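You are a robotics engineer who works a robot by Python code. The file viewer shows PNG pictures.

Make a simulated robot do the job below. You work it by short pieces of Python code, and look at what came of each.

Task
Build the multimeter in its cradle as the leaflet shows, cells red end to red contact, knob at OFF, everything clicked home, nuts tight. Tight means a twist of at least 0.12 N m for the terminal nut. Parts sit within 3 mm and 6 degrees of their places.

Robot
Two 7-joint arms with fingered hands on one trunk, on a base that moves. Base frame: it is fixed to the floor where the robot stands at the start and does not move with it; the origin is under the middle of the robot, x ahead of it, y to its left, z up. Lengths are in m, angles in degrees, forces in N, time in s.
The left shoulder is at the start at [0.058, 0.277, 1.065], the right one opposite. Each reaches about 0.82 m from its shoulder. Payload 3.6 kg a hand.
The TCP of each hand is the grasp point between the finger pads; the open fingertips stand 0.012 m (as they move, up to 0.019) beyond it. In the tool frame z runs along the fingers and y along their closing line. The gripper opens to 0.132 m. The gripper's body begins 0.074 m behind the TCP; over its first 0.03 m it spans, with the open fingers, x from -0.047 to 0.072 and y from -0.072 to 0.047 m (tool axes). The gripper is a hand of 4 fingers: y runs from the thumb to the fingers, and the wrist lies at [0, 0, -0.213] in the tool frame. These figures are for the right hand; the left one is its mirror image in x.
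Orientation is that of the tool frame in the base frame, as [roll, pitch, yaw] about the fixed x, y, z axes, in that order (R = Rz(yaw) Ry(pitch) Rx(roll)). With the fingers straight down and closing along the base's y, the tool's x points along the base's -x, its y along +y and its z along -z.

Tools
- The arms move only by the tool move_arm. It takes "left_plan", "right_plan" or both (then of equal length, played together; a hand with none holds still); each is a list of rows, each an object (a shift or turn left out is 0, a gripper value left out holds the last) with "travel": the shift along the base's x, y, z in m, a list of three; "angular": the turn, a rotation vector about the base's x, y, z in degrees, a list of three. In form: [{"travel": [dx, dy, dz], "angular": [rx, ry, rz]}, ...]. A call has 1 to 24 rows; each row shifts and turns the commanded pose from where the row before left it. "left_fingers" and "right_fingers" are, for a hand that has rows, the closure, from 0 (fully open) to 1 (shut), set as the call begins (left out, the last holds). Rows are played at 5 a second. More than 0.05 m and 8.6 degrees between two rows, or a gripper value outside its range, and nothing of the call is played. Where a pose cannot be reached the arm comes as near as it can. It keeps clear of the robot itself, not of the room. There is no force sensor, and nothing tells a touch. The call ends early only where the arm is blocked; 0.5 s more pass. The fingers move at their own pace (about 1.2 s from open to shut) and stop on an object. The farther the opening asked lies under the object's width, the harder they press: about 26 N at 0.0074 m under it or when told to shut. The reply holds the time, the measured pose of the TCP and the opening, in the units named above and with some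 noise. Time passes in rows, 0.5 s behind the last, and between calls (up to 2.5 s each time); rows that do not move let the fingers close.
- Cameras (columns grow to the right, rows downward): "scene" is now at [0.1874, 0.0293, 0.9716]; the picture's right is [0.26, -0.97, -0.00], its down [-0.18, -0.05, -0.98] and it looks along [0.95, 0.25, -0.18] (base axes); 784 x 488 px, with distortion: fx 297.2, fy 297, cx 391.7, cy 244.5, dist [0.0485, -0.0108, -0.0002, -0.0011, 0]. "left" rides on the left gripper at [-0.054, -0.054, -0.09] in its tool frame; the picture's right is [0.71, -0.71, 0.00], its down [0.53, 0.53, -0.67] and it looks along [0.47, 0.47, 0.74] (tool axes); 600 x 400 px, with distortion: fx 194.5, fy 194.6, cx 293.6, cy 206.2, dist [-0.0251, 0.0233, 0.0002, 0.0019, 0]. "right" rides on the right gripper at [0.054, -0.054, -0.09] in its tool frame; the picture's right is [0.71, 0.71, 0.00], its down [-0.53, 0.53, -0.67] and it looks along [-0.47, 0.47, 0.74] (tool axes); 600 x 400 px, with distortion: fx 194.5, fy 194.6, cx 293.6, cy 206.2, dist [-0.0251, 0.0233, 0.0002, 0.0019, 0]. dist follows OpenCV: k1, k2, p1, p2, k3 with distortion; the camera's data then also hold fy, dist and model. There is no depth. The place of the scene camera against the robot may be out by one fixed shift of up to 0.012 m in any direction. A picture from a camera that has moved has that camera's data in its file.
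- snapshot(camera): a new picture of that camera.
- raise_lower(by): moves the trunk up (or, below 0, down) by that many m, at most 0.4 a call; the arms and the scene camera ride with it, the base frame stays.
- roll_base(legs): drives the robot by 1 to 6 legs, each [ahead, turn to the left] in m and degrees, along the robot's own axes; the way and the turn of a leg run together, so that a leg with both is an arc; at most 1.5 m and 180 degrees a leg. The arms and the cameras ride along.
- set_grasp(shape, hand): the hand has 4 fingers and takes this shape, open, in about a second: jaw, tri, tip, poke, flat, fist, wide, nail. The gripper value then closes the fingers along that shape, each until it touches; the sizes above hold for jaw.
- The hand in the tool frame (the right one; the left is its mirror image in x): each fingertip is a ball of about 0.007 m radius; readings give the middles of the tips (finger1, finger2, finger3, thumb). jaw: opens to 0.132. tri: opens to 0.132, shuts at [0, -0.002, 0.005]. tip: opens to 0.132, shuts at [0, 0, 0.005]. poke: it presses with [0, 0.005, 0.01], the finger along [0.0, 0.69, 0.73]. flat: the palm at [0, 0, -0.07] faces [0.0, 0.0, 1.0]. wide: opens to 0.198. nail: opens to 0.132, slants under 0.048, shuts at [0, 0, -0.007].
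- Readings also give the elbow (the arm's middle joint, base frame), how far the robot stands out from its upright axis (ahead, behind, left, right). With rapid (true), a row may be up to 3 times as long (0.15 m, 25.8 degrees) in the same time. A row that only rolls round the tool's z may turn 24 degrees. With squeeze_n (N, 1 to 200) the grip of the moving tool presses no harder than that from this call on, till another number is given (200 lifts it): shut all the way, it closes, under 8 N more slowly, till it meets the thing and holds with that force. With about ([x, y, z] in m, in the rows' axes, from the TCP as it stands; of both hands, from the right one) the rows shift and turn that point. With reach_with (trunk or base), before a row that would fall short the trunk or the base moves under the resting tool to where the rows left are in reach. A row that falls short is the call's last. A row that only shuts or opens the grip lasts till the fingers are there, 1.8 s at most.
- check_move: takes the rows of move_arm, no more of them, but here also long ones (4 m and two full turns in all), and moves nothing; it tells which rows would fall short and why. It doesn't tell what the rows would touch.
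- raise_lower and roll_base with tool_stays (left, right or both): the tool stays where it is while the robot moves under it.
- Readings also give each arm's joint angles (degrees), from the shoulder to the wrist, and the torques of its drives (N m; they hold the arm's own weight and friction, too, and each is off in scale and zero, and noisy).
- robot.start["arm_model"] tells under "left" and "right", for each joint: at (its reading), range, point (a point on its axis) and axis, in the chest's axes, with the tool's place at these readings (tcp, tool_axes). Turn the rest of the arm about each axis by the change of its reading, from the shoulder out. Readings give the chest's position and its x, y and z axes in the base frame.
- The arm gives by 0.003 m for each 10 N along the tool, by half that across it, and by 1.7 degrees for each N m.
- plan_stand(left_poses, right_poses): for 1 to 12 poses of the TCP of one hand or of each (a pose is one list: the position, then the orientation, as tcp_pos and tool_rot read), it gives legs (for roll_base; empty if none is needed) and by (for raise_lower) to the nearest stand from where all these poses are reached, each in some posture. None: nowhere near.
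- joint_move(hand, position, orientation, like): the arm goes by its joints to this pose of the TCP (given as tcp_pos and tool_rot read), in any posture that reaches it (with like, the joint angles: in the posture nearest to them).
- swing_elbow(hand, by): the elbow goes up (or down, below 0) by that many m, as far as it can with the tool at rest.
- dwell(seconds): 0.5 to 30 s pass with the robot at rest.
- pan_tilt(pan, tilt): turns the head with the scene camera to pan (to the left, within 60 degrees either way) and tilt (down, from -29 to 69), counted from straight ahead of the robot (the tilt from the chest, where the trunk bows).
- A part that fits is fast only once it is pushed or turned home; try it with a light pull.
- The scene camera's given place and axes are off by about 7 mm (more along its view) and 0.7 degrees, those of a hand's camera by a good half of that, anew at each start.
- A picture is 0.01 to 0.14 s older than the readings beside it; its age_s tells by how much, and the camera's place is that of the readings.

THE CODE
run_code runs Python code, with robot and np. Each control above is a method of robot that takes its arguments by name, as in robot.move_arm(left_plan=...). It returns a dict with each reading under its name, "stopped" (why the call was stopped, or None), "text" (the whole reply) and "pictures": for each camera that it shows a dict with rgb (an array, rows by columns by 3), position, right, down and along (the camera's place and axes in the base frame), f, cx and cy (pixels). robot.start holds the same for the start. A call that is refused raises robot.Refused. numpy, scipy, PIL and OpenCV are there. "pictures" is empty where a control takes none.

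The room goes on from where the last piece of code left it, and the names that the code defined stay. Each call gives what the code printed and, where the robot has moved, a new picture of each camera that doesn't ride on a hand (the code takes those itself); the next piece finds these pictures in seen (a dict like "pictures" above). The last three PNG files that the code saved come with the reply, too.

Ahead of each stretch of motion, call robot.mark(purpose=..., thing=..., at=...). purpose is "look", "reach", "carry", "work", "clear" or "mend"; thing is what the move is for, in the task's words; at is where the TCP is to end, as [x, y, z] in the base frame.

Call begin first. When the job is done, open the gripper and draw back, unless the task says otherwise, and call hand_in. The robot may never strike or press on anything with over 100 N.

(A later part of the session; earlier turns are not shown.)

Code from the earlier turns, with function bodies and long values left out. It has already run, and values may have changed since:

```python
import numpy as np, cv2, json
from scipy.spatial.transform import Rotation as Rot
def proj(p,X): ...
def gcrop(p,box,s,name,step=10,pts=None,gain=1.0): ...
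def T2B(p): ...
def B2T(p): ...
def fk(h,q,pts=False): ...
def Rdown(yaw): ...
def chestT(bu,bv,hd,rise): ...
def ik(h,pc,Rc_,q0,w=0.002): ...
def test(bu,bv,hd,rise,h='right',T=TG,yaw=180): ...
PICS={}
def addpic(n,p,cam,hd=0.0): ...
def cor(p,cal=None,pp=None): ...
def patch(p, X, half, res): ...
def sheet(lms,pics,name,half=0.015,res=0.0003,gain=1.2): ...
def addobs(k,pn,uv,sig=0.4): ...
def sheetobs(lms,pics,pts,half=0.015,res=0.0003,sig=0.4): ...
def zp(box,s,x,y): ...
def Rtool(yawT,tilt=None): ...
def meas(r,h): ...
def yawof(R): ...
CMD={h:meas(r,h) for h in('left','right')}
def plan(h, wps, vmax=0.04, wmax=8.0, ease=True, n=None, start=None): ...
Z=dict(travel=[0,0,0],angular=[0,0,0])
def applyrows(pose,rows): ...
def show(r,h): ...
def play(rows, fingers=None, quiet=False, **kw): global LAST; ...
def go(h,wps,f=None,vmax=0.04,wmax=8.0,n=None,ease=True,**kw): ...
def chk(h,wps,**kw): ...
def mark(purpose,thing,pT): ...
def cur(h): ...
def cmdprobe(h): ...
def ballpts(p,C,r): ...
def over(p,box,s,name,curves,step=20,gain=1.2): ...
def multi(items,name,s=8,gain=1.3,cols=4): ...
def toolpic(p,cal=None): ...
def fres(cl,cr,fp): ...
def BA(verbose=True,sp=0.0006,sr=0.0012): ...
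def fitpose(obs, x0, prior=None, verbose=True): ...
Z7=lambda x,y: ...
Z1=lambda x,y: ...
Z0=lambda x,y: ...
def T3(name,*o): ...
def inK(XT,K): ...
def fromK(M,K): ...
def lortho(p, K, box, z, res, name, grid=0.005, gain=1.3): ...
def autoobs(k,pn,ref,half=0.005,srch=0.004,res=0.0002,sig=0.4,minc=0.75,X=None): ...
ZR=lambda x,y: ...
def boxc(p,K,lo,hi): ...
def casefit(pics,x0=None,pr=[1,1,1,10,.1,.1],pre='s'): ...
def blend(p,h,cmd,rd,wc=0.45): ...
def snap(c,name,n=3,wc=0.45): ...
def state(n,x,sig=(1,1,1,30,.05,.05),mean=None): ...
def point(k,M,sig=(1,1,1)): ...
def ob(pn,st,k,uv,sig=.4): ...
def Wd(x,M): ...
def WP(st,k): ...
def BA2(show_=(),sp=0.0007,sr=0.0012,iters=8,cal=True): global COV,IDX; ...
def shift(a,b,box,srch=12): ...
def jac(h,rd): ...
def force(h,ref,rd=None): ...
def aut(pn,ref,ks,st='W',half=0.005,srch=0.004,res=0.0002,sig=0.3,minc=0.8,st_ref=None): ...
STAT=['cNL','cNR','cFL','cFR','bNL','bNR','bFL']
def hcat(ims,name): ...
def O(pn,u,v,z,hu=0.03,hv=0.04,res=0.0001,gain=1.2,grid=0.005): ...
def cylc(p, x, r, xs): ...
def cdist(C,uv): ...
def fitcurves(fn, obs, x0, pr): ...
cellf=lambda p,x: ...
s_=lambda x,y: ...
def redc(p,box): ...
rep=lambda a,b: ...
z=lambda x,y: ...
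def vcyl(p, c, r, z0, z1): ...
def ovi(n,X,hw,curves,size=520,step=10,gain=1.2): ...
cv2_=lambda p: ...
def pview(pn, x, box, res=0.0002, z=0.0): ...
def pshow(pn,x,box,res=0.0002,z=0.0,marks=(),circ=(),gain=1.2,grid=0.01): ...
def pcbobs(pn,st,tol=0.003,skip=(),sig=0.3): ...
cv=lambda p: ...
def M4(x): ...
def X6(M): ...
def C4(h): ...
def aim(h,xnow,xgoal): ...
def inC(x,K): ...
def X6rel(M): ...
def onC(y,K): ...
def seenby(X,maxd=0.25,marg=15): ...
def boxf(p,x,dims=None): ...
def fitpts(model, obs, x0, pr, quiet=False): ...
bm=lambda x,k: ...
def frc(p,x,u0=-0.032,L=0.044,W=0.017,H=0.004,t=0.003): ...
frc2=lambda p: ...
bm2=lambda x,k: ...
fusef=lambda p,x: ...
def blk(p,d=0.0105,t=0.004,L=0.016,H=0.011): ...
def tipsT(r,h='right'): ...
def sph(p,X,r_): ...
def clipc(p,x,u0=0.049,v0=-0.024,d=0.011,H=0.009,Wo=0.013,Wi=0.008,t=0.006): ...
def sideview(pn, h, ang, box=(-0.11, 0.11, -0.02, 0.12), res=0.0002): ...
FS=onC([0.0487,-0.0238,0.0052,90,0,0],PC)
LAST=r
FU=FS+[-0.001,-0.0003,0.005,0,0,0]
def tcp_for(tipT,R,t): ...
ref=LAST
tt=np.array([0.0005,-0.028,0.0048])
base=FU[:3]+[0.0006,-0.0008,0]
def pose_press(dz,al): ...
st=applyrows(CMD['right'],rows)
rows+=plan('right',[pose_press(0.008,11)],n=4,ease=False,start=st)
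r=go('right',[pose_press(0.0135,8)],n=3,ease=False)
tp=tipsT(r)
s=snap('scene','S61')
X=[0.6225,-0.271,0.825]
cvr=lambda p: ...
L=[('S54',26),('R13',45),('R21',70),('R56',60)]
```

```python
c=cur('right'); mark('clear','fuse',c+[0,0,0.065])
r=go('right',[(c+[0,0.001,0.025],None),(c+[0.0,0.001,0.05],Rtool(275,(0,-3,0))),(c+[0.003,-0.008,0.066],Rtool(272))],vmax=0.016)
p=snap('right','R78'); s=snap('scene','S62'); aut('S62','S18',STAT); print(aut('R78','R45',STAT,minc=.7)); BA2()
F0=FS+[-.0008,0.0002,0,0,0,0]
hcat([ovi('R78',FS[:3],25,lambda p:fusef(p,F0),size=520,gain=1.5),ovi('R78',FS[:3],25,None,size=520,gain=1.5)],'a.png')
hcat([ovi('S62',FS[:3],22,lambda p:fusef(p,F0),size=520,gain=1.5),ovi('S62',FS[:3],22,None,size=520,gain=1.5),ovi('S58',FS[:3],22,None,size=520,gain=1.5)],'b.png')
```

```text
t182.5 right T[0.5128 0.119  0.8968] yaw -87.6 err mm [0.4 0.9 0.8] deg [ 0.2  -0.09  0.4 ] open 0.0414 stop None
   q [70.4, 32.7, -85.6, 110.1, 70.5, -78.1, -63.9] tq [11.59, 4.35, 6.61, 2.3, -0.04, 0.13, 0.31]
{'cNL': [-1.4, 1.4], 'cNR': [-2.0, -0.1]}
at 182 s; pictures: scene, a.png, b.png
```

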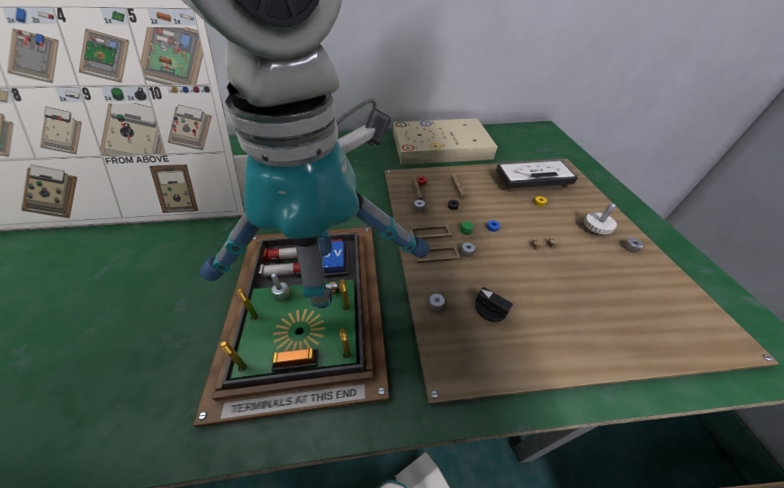

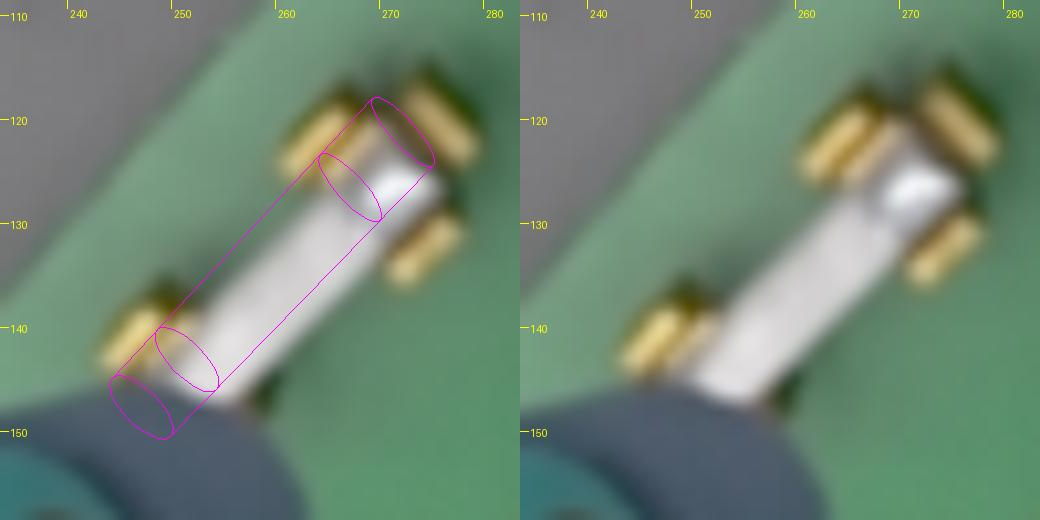

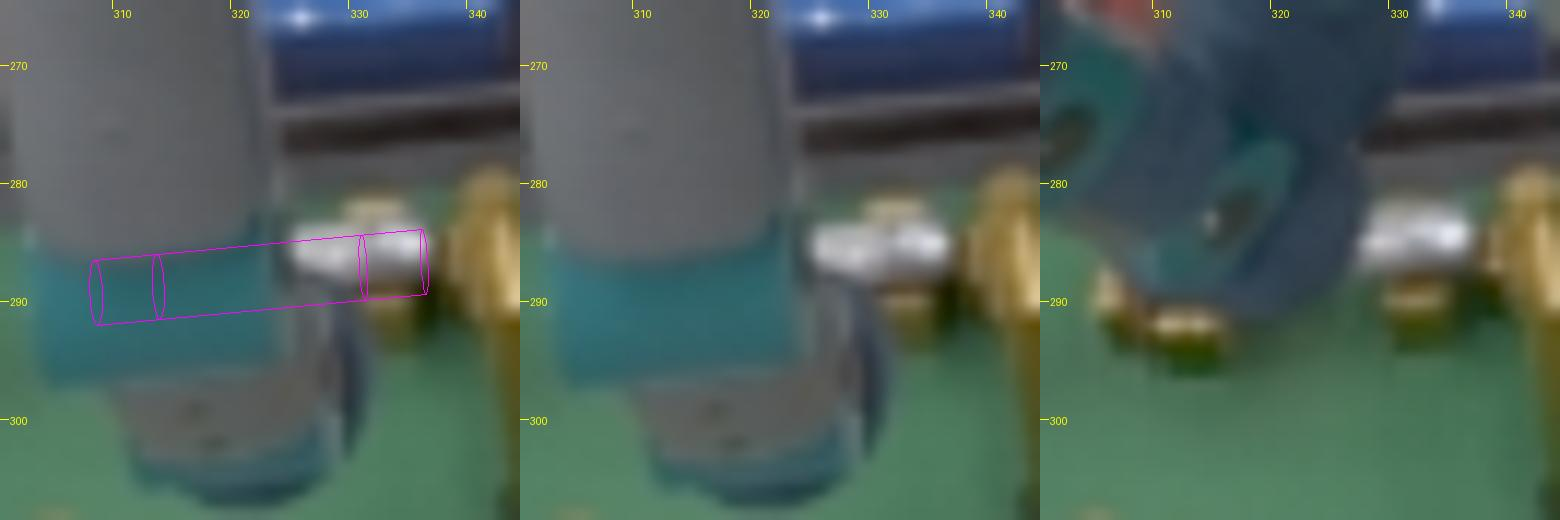

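```python
mark('reach','rotor',(0.6225,-0.271,0.845))
r=go('right',[((0.52,0.07,0.893),None),((0.535,0.02,0.885),Rtool(262))],f=0.84,vmax=0.03)
p=snap('right','R79',n=6); s=snap('scene','S63',n=8); l=snap('left','L11'); aut('S63','S18',STAT); print(aut('R79','R45',STAT,minc=.7)); BA2()
hcat([ovi('R79',FS[:3],25,lambda p:fusef(p,F0),size=520,gain=1.5),ovi('R79',FS[:3],25,None,size=520,gain=1.5),ovi('L11',FS[:3],20,None,size=520,gain=1.5)],'a.png')
hcat([ovi('S63',FS[:3],22,lambda p:fusef(p,F0),size=520,gain=1.5),ovi('S63',FS[:3],22,None,size=520,gain=1.5),ovi('S51',FS[:3],22,None,size=520,gain=1.5)],'b.png')
```

```text
t184.1 right T[0.5363 0.0202 0.8848] yaw -97.7 err mm [ 1.3  0.2 -0.2] deg [0.13 0.18 0.3 ] open 0.0198 stop None
   q [64.1, 50.0, -86.7, 122.4, 66.0, -75.0, -58.3] tq [10.27, 4.79, 5.82, 2.08, -0.04, 0.12, 0.26]
{'cNL': [3.0, -1.5], 'cNR': [1.6, -0.7], 'bNL': [0.5, -0.3]}
at 184 s; pictures: scene, a.png, b.png
```

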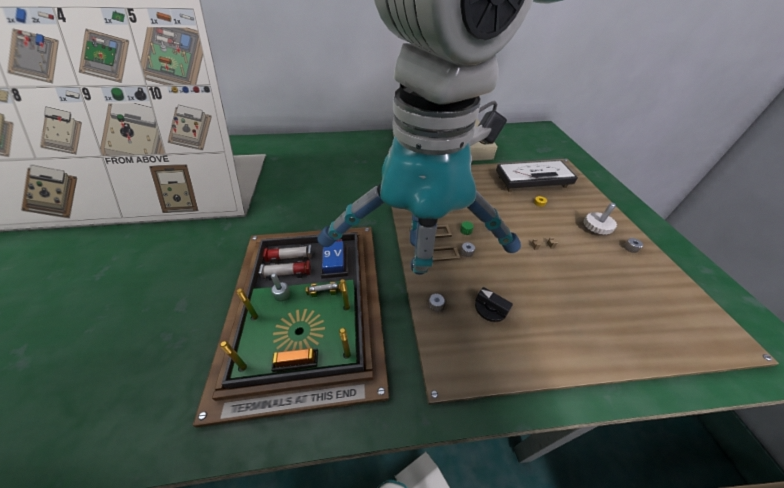

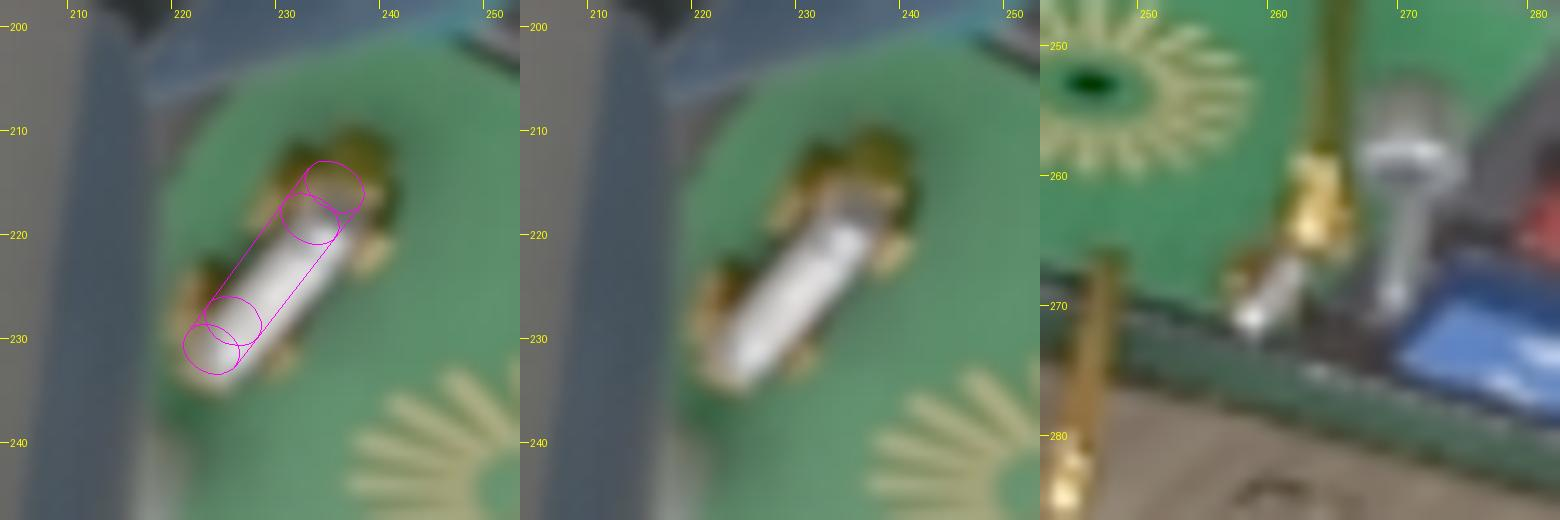

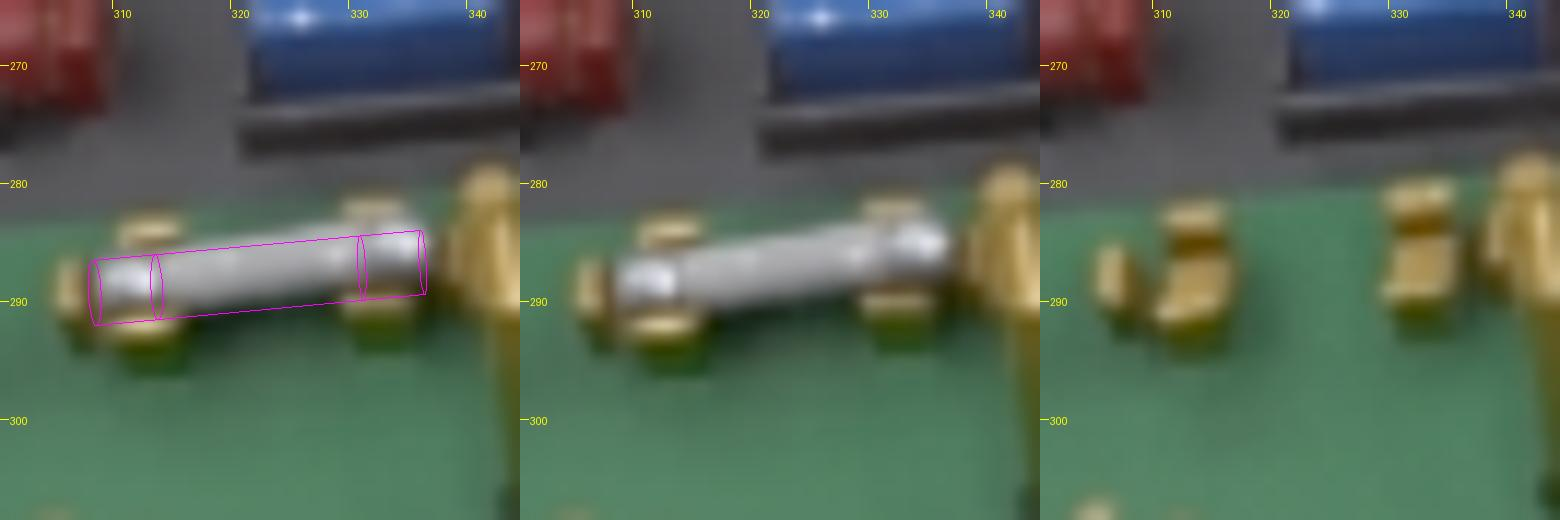

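```python
FZ=np.r_[F0[:2],0.8288,90.9,0,0]
mark('work','fuse',(FZ[0],FZ[1]-0.001,0.835))
wps=[((0.5365,0.09,0.893),Rtool(270.9)),((0.5365,0.1283,0.88),None),((0.5365,0.1283,0.8352),None)]
r=go('right',wps,f=0.865,vmax=0.02,squeeze_n=7); print(r['right_fingertips']); print(tipsT(r))
p=snap('right','R80')
hcat([ovi('R80',FS[:3],40,lambda p:fusef(p,FZ),size=600,gain=1.5),ovi('R72',FS[:3],40,lambda p:fusef(p,FZ),size=600,gain=1.5)],'a.png')
hcat([ovi('R80',FS[:3],40,None,size=600,gain=1.5),ovi('R72',FS[:3],40,None,size=600,gain=1.5)],'b.png')
```

```text
t186.5 right T[0.5367 0.1291 0.8337] yaw -88.7 err mm [ 0.2  0.8 -1.5] deg [0.4  0.11 0.4 ] open 0.0177 stop None
   q [65.5, 29.1, -88.1, 98.0, 66.7, -72.5, -70.1] tq [11.07, 3.63, 5.8, 2.08, -0.21, 0.26, 0.3]
[[0.0951, 0.0002, -0.008], [-0.0007, 0.0157, 0.0047], [-0.0945, -0.0003, -0.0077], [0.0, -0.015, 0.0047]]
[[0.5387 0.0339 0.841 ]
 [0.521  0.1294 0.829 ]
 [0.5349 0.2235 0.8421]
 [0.5517 0.1294 0.829 ]]
at 186 s; pictures: scene, a.png, b.png
```

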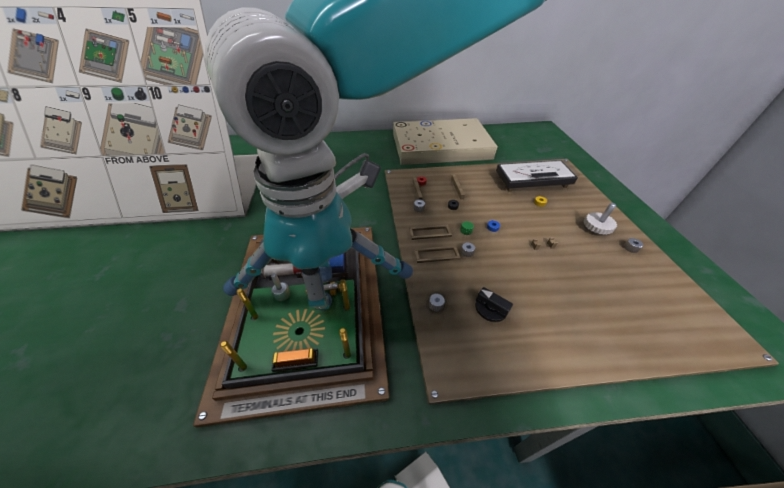

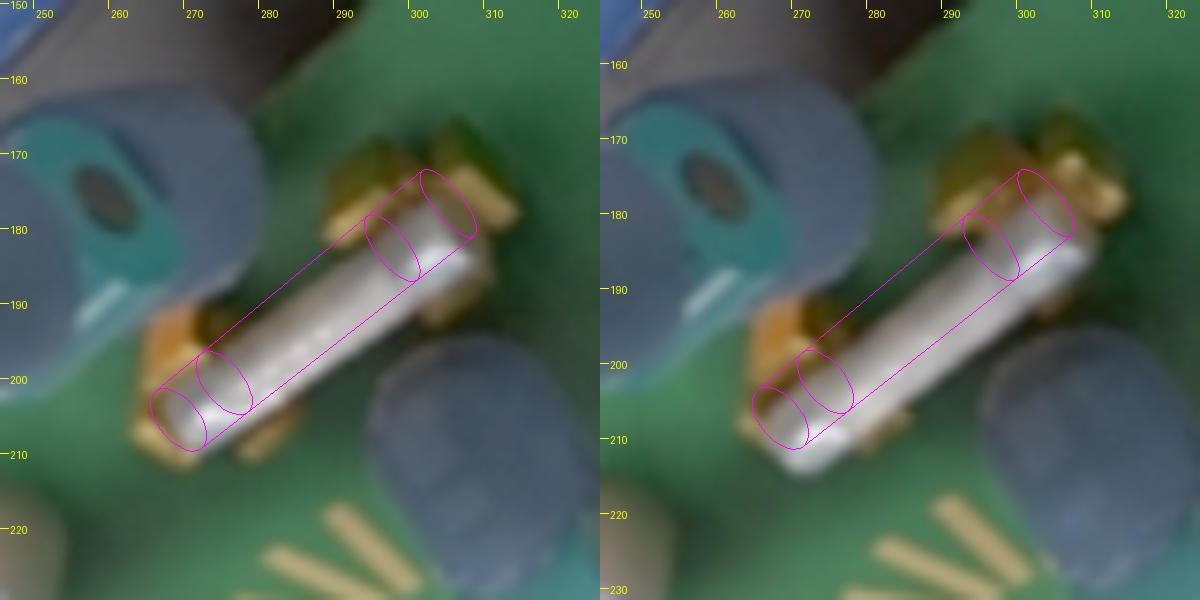

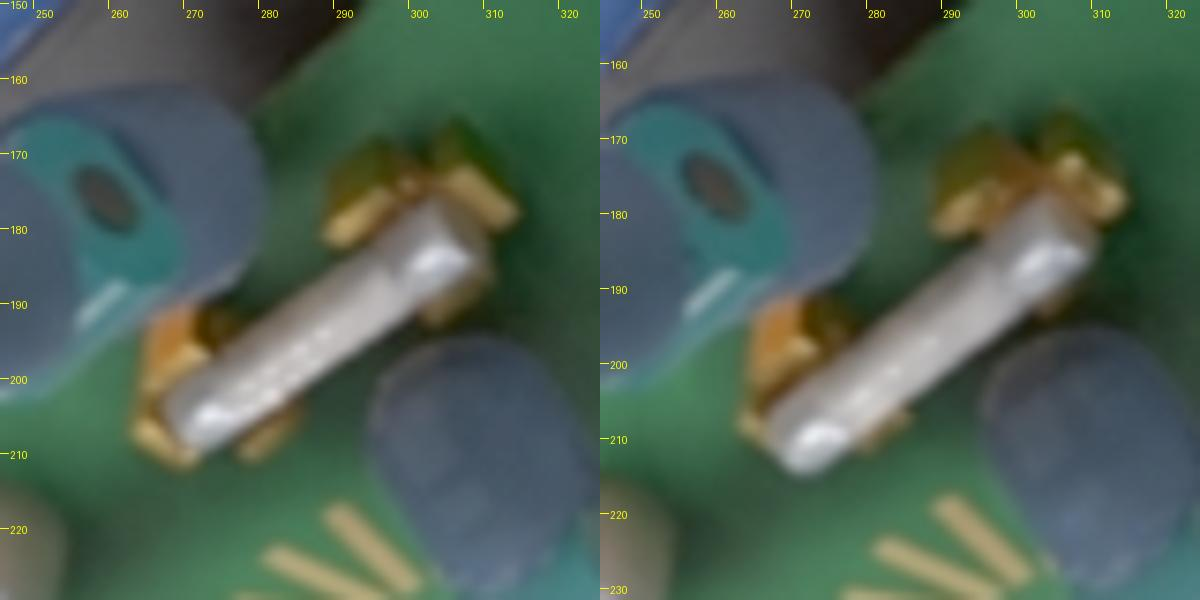

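```python
c=cur('right'); base=FU[:3]+[0.0003,-0.0075,0]
mark('work','fuse',pose_press(0.0175,8.7)[0])
r=go('right',[(c+[0,0,0.016],None),(pose_press(-0.008,10)[0],pose_press(-0.008,10)[1])],f=0.68,vmax=0.009,squeeze_n=200); print(r['right_fingertips']); print(tipsT(r))
ref=LAST
r=go('right',[pose_press(0.0175,8.7)],n=7,ease=False); force('right',ref); print(r['right_fingertips']); tp=tipsT(r); print(tp)
p=snap('right','R81',wc=0.1); s=snap('scene','S64')
hcat([ovi(n,FS[:3]+[0,-.008,0],25,lambda p:fusef(p,FZ),size=520,gain=1.5) for n in['R77','R81']],'a.png')
gcrop(s,(215,250,385,390),5,'b.png',10,gain=1.3)
```

```text
t188.1 right T[0.5084 0.1215 0.8516] yaw -83.8 err mm [-0.6  2.2  1.1] deg [0.1  0.21 0.51] open 0.0423 stop None
   q [69.2, 27.3, -93.2, 109.5, 56.4, -78.6, -58.2] tq [11.3, 3.32, 5.88, 2.41, -0.2, 0.07, 0.27]
[[0.0951, 0.0002, -0.008], [0.0006, 0.0285, 0.0049], [-0.0945, -0.0003, -0.0077], [-0.0002, -0.0279, 0.0055]]
[[0.5171 0.0268 0.8594]
 [0.4814 0.118  0.8419]
 [0.4972 0.2154 0.8592]
 [0.5367 0.1248 0.8509]]
t190.0 right T[0.5104 0.121  0.8323] yaw -84.1 err mm [1.3 1.7 6.6] deg [ 0.35 -0.47  0.21] open 0.0413 stop None
   q [67.5, 26.7, -94.2, 106.7, 55.0, -76.5, -59.3] tq [4.6, 0.08, 1.8, 2.87, 1.01, 1.46, 0.17]
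   force by hand N [ -5.8   1.9 -17.3] Nm [0.01 0.02 0.1 ]
[[0.0924, 0.0005, -0.0054], [0.0004, 0.015, 0.0], [-0.0918, 0.0003, -0.0054], [0.0001, -0.027, 0.0038]]
[[0.5185 0.0289 0.8372]
 [0.4957 0.1191 0.8299]
 [0.4998 0.2122 0.8379]
 [0.5375 0.1237 0.8329]]
at 190 s; pictures: scene, a.png, b.png
```

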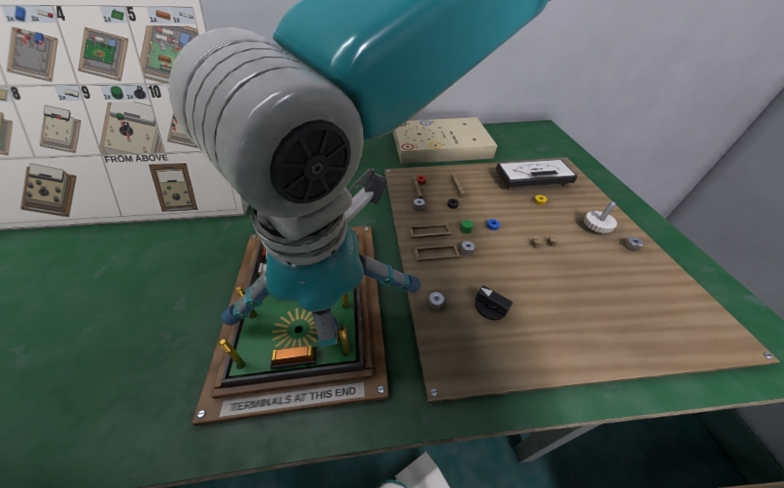

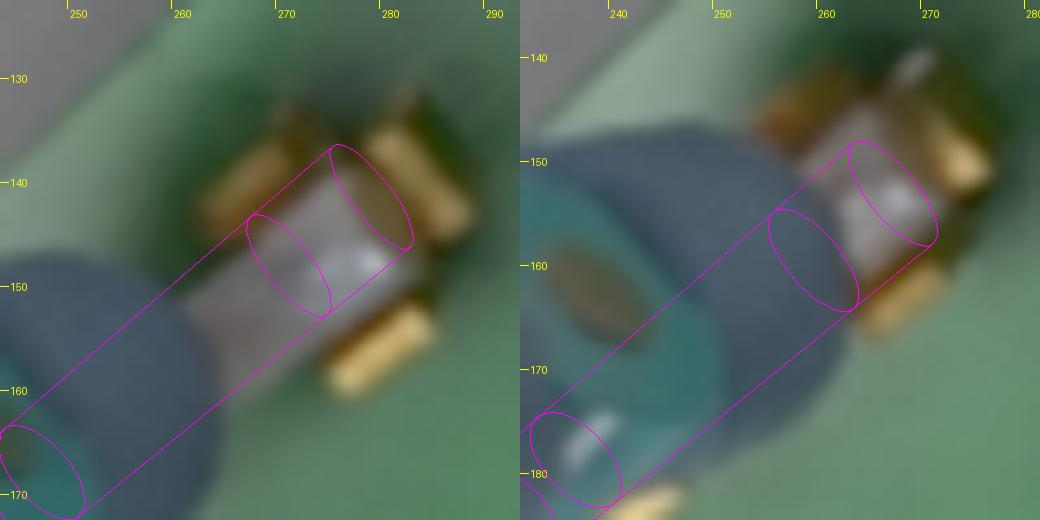

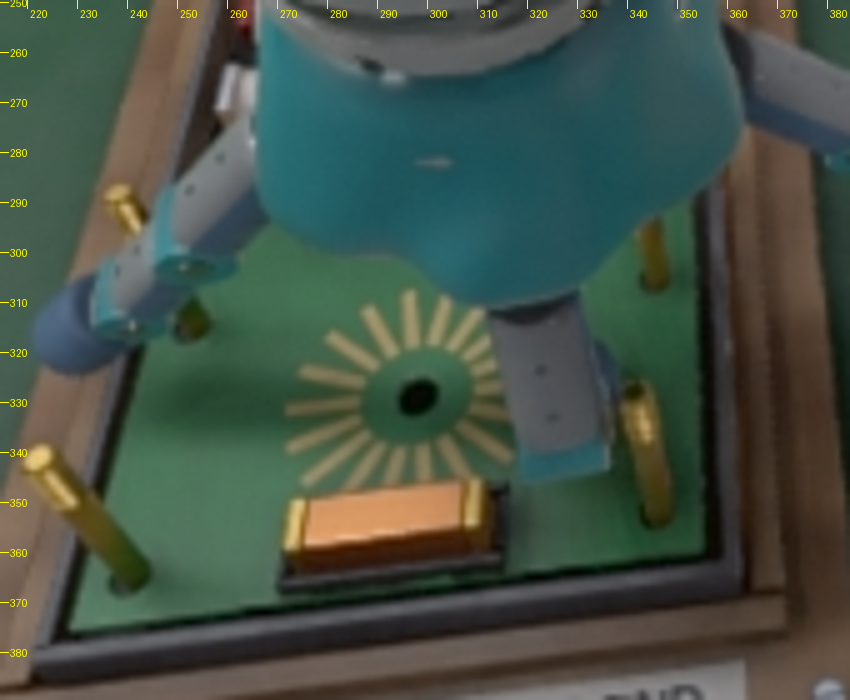

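```python
c=cur('right'); mark('work','fuse',(0.5365,0.1283,0.8352))
r=go('right',[(c+[0,0.001,0.022],None),((0.5365,0.1283,0.853),Rtool(270.9))],vmax=0.012); print(r['right_fingertips'])
p=snap('right','R82'); s=snap('scene','S65'); aut('S65','S18',STAT); BA2()
hcat([ovi('R82',FS[:3],36,lambda p:fusef(p,FZ),size=600,gain=1.5),ovi('R82',FS[:3],36,None,size=600,gain=1.5)],'a.png')
hcat([gcrop(PICS[n],(210,265,375,395),4.6,'tmp.jpg',10,gain=1.4) for n in ['S63','S65']],'b.png')
```

```text
t191.8 right T[0.5365 0.1282 0.8527] yaw -89.0 err mm [-0.  -0.1 -0.3] deg [0.4  0.01 0.1 ] open 0.0416 stop None
   q [68.1, 30.4, -88.0, 100.6, 68.8, -73.3, -68.7] tq [11.41, 4.01, 6.51, 2.28, -0.21, 0.23, 0.31]
[[0.0961, 0.0003, -0.0088], [0.0003, 0.0269, 0.0047], [-0.0973, 0.0003, -0.0104], [-0.0002, -0.0282, 0.0059]]
at 192 s; pictures: scene, a.png, b.png
```

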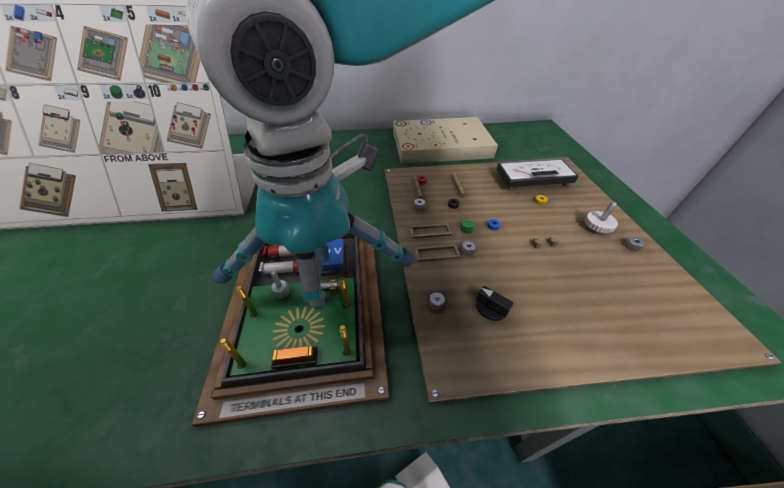

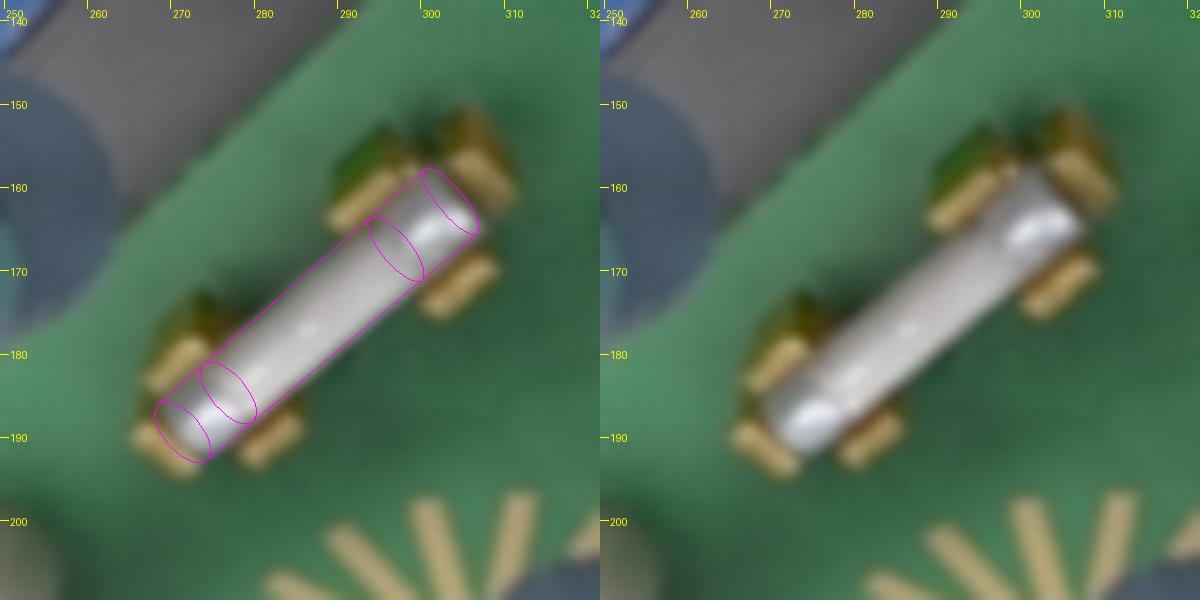

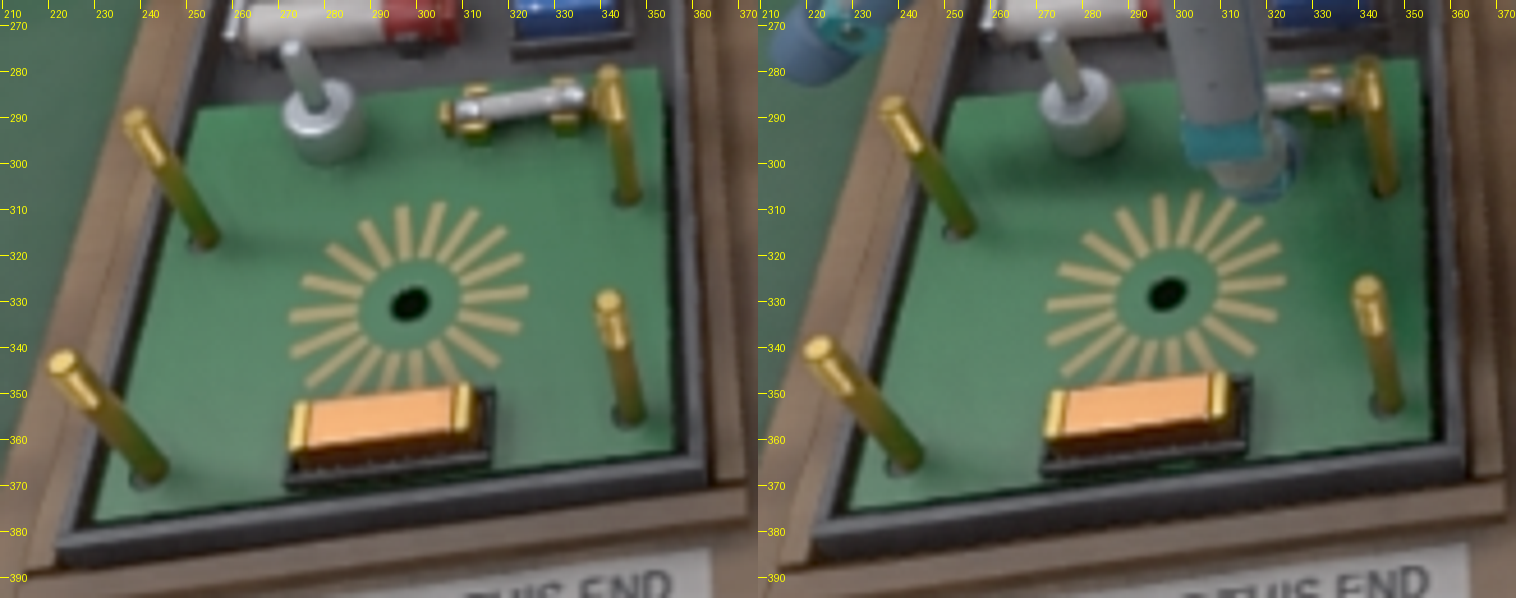

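```python
r=go('right',[((0.5368,0.1287,0.8358),None)],f=0.865,n=4,squeeze_n=200,quiet=True); print(r['right_fingertips'])
r=play({'right':[Z]},{'right':1.0},squeeze_n=7); print(r['right_fingertips'])
p=snap('right','R83'); s=snap('scene','S66'); ref=LAST
r=go('right',[((0.5368,0.1287,0.8403),None)],n=2,ease=False,squeeze_n=7); force('right',ref); print(r['right_fingertips'])
p=snap('right','R84'); s=snap('scene','S67')
hcat([gcrop(PICS[n],(240,130,350,250),6,'tmp.jpg',10,gain=1.5) for n in ['R83','R84']],'a.png')
hcat([gcrop(PICS[n],(210,265,375,395),4.6,'tmp.jpg',10,gain=1.4) for n in ['S66','S67']],'b.png')
```

```text
[[0.0938, 0.0005, -0.0067], [0.0002, 0.0116, 0.0032], [-0.0946, -0.0001, -0.0092], [-0.0004, -0.0134, 0.0033]]
t194.2 right T[0.5372 0.1306 0.8357] yaw -89.0 err mm [ 0.4  1.9 -0.1] deg [ 0.4  -0.09  0.1 ] open 0.0018 stop None
   q [66.7, 29.2, -88.9, 98.4, 67.4, -72.0, -69.3] tq [11.28, 3.41, 6.21, 2.44, 0.04, 0.26, 0.23]
[[0.0927, 0.0001, -0.0065], [-0.0002, 0.0071, 0.004], [-0.0945, -0.0001, -0.0085], [0.0001, -0.0071, 0.0055]]
t195.1 right T[0.5363 0.1295 0.841 ] yaw -89.0 err mm [-0.5  0.8  0.7] deg [ 0.4  -0.09  0.1 ] open 0.0012 stop None
   q [67.0, 29.4, -88.6, 99.0, 67.7, -72.4, -69.0] tq [11.44, 3.0, 5.95, 2.17, 0.01, 0.26, 0.29]
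   force by hand N [ 0.   0.4 -0.8] Nm [-0.06 -0.04 -0.06]
[[0.0804, -0.0003, 0.0013], [0.0, 0.0041, 0.0038], [-0.0839, 0.0001, 0.0006], [-0.0003, -0.0029, 0.0041]]
at 195 s; pictures: scene, a.png, b.png
```

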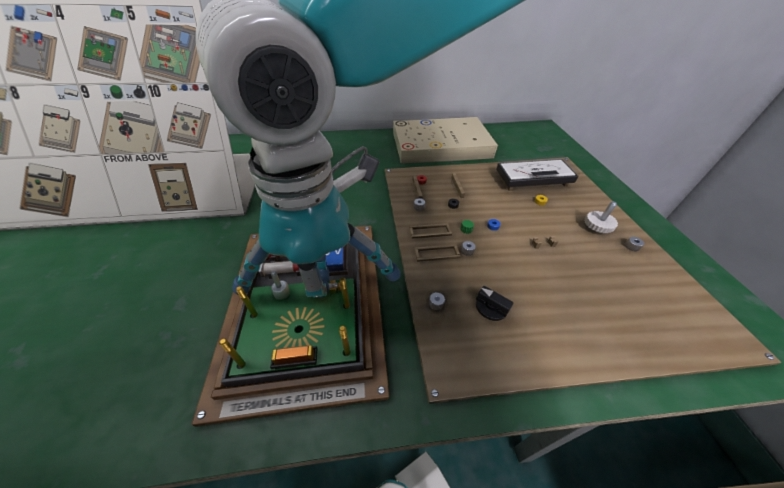

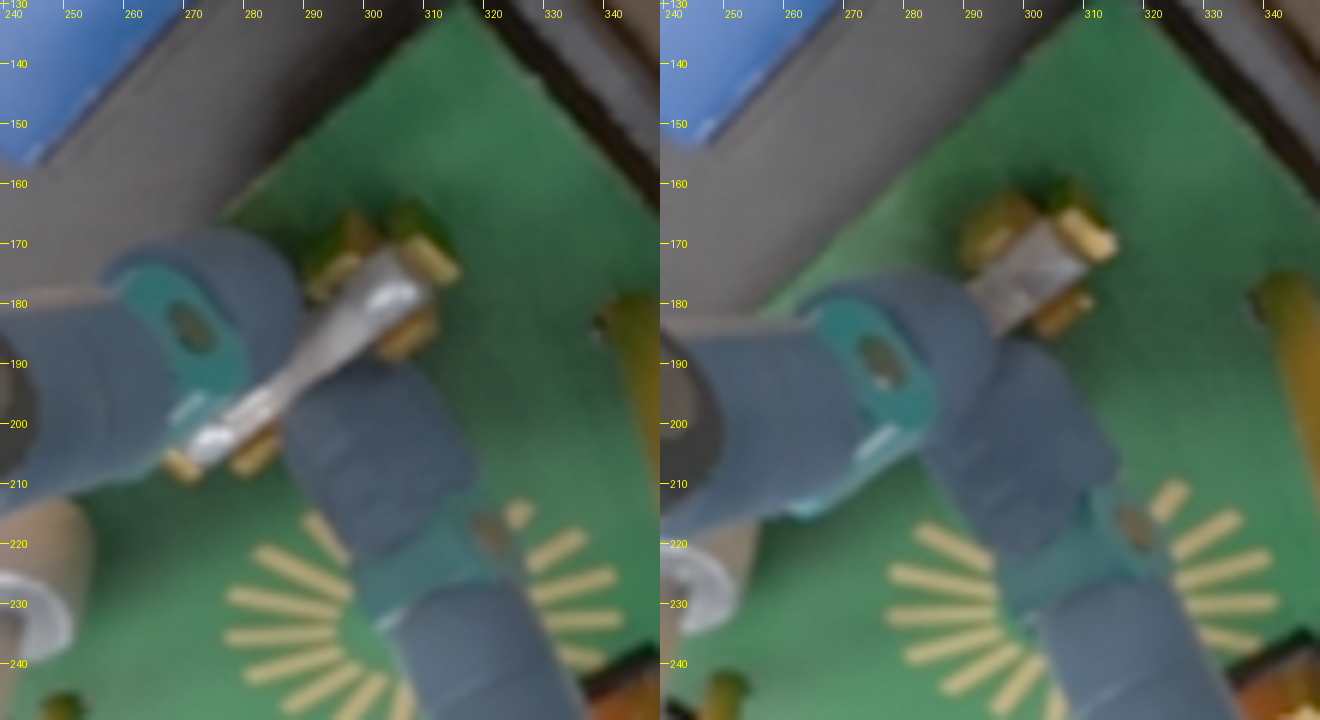

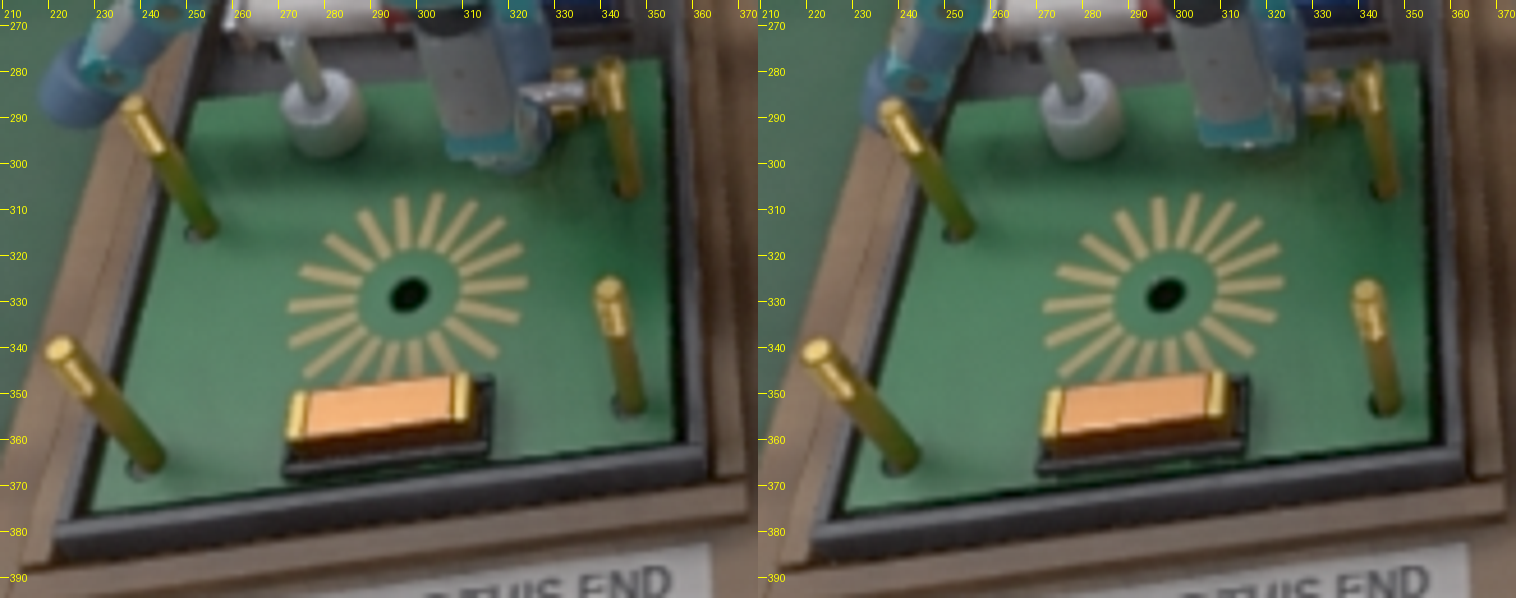

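```python
mark('reach','rotor',(0.6225,-0.271,0.845))
c=cur('right')
wps=[(c+[0,0,0.025],None),(c+[0.003,-0.004,0.053],None),((0.57,0.0,0.897),None),((0.6222,-0.2715,0.875),Rtool(270))]
chk('right',wps)
r=go('right',wps,f=0.83,vmax=0.04,squeeze_n=200); print(r['right_fingertips'])
p=snap('right','R85'); s=snap('scene','S68'); print(aut('S68','S18',STAT),aut('R85','R45',STAT,minc=.7)); BA2()
X=[0.6225,-0.271,0.825]
cvr=lambda p:vcyl(p,X,0.0195,0.8145,0.824)+vcyl(p,X,0.003,0.824,0.853)
hcat([ovi('R85',X,55,cvr,size=600,gain=1.0),ovi('R85',X,55,None,size=600,gain=0.8)],'a.png')
gcrop(s,(195,220,385,400),5,'b.png',10,gain=1.3)
```

```text
every row is in reach
right fingertips at the last pose, as now bent (base frame): [[0.671, -0.246, 0.873], [0.653, -0.167, 0.872], [0.644, -0.085, 0.874], [0.66, -0.166, 0.871]]
t198.4 right T[ 0.6216 -0.2716  0.8732] yaw -90.0 err mm [-0.6 -0.1 -1.8] deg [-0.   0.1  0. ] open 0.0218 stop None
   q [51.2, 97.6, -93.1, 119.9, 76.2, -46.5, -116.0] tq [5.12, 8.5, 5.21, 1.22, -0.19, 0.12, 0.31]
[[0.0962, 0.0003, -0.0091], [-0.0001, 0.018, 0.005], [-0.094, -0.0002, -0.0071], [0.0, -0.0176, 0.005]]
{'cNL': [0.0, 0.0], 'cNR': [-0.0, 0.0], 'cFL': [-0.1, -0.2], 'cFR': [0.2, -0.2], 'bNL': [-0.0, -0.1], 'bNR': [-0.0, -0.1], 'bFL': [0.1, -0.0]} {}
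at 198 s; pictures: scene, a.png, b.png
```

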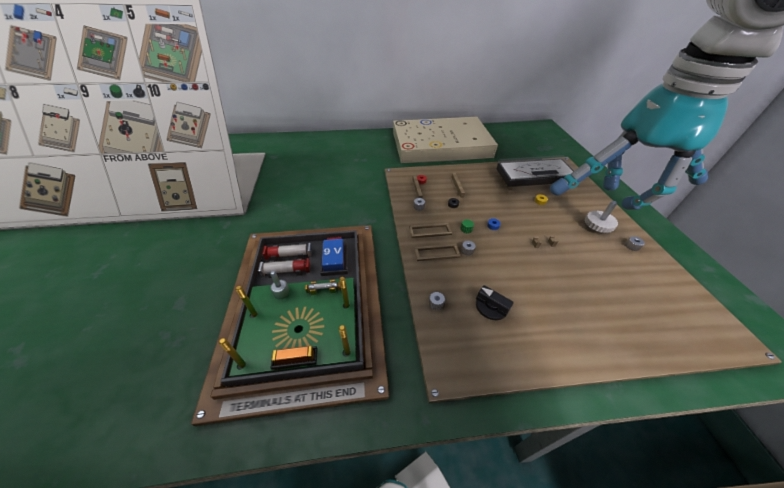

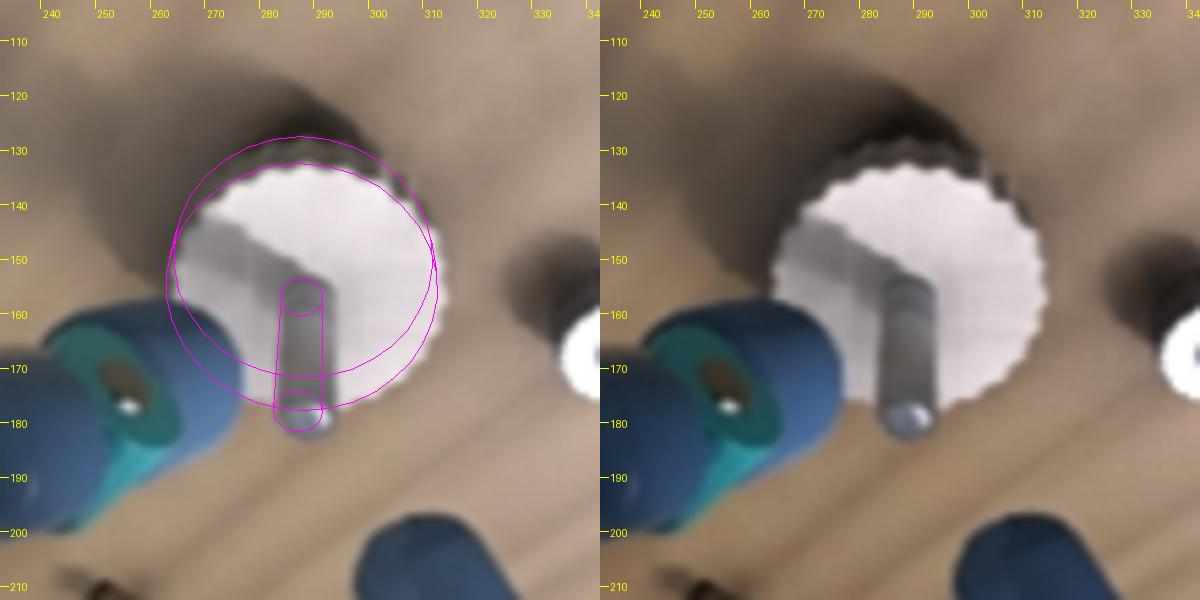

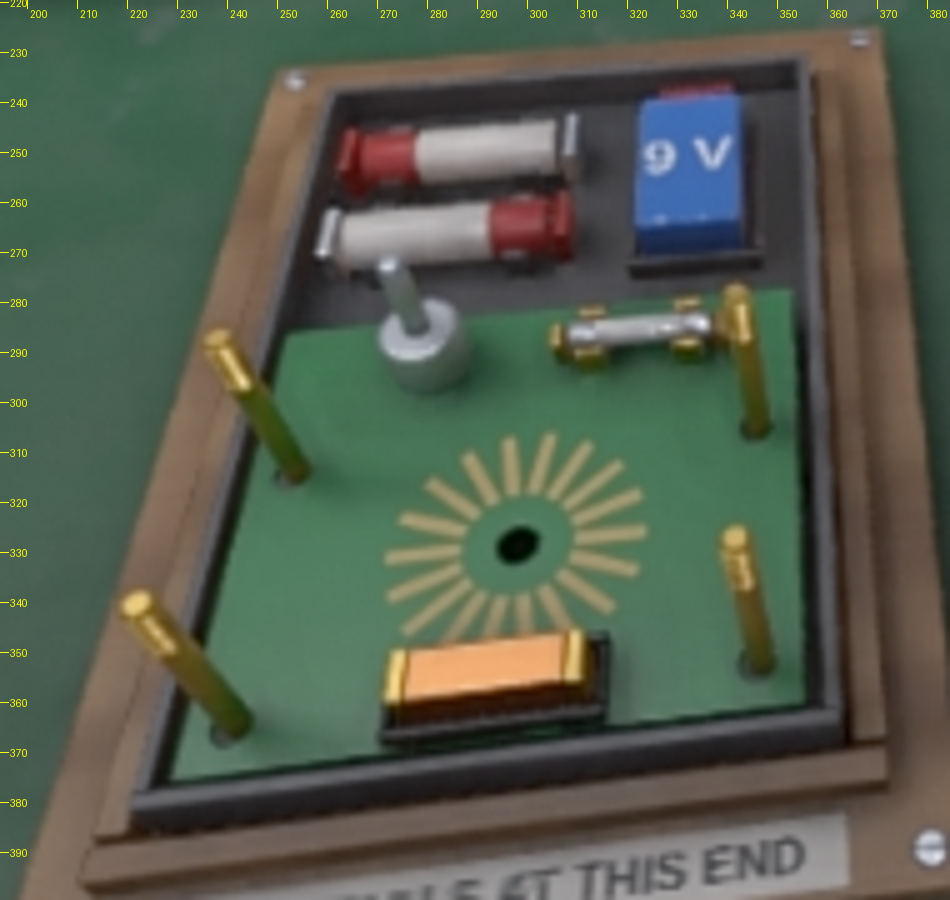

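```python
ref=LAST
r=go('right',[((0.6220,-0.2720,0.8435),None)],vmax=0.009); force('right',ref); print(r['right_fingertips'])
r=play({'right':[Z]},{'right':1.0},squeeze_n=12); print(r['right_fingertips'])
p=snap('right','R86')
mark('carry','rotor',(0.489,0.153,0.852))
r=go('right',[((0.6220,-0.2720,0.868),None)],vmax=0.007,squeeze_n=12); print(r['right_fingertips'])
p=snap('right','R87'); s=snap('scene','S69'); l=snap('left','L12')
xr=np.array([0.6218,-0.2717,0.8145+0.0245,0,0,0])
def rotf(p,x,pin=0.007):
    y=X6(M4(x)@np.array([[0,0,-1,0],[0,1,0,0],[1,0,0,0],[0,0,0,1.]]))
    def cy(r_,a,b):
        t=np.linspace(0,2*np.pi,33); C=[proj(p,Wd(x,np.c_[r_*np.cos(t),r_*np.sin(t),z+0*t])) for z in(a,b)]
        cam=(np.linalg.inv(M4(x))@np.r_[p['position'],1])[:3]; a0=np.arctan2(cam[1],cam[0]); da=np.arccos(min(1,r_/np.hypot(*cam[:2])))
        return C+[proj(p,Wd(x,[[r_*np.cos(q),r_*np.sin(q),z] for z in(a,b)])) for q in(a0+da,a0-da)]
    return cy(0.0195,0,0.0095)+cy(0.0037,0.0095,0.0385)+cy(0.0037,-pin,0)
hcat([ovi('R87',xr[:3]+[0,0,.015],60,lambda p:rotf(p,xr),size=600,gain=1.0),ovi('S69',xr[:3]+[0,0,.008],32,lambda p:rotf(p,xr),size=600,gain=1.2)],'a.png')
ovi('S69',xr[:3]+[0,0,-.008],(45,35),None,size=700,gain=1.2).save('b.png')
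```

```text
t199.9 right T[ 0.6215 -0.2708  0.8431] yaw -90.0 err mm [-0.5  1.2 -0.4] deg [-0.   0.1  0. ] open 0.0218 stop None
   q [49.8, 93.0, -96.1, 116.2, 72.3, -43.0, -113.3] tq [5.3, 8.77, 4.65, 1.12, -0.16, 0.12, 0.28]
   force by hand N [-0.2 -0.5 -0.4] Nm [0.07 0.   0.02]
[[0.0962, 0.0003, -0.0091], [-0.0001, 0.018, 0.005], [-0.094, -0.0002, -0.0071], [0.0, -0.0176, 0.005]]
t201.4 right T[ 0.6216 -0.2708  0.8433] yaw -89.9 err mm [-0.4  1.2 -0.2] deg [0.1 0.1 0.1] open 0.0039 stop None
   q [49.9, 93.1, -96.1, 116.2, 72.3, -43.0, -113.3] tq [5.08, 8.83, 4.9, 1.09, -0.14, 0.18, 0.23]
[[0.0904, 0.0, -0.0041], [-0.0001, 0.0076, 0.0047], [-0.0895, 0.0005, -0.0043], [0.0005, -0.0077, 0.0047]]
t203.0 right T[ 0.6215 -0.2724  0.8659] yaw -90.0 err mm [-0.5 -0.4 -2.1] deg [-0.  0.  0.] open 0.0037 stop None
   q [51.6, 96.4, -94.9, 119.0, 75.0, -45.3, -115.2] tq [5.64, 9.32, 5.01, 1.13, -0.02, 0.22, 0.22]
[[0.0777, -0.0003, 0.0027], [-0.0001, 0.0076, 0.0047], [-0.0783, 0.0, 0.0032], [0.0005, -0.0077, 0.0047]]
code135:16: UserWarning: Gimbal lock detected. Setting third angle to zero since it is not possible to uniquely determine all angles.
  hcat([ovi('R87',xr[:3]+[0,0,.015],60,lambda p:rotf(p,xr),size=600,gain=1.0),ovi('S69',xr[:3]+[0,0,.008],32,lambda p:rotf(p,xr),size=600,gain=1.2)],'a.png')
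at 203 s; pictures: scene, a.png, b.png
```

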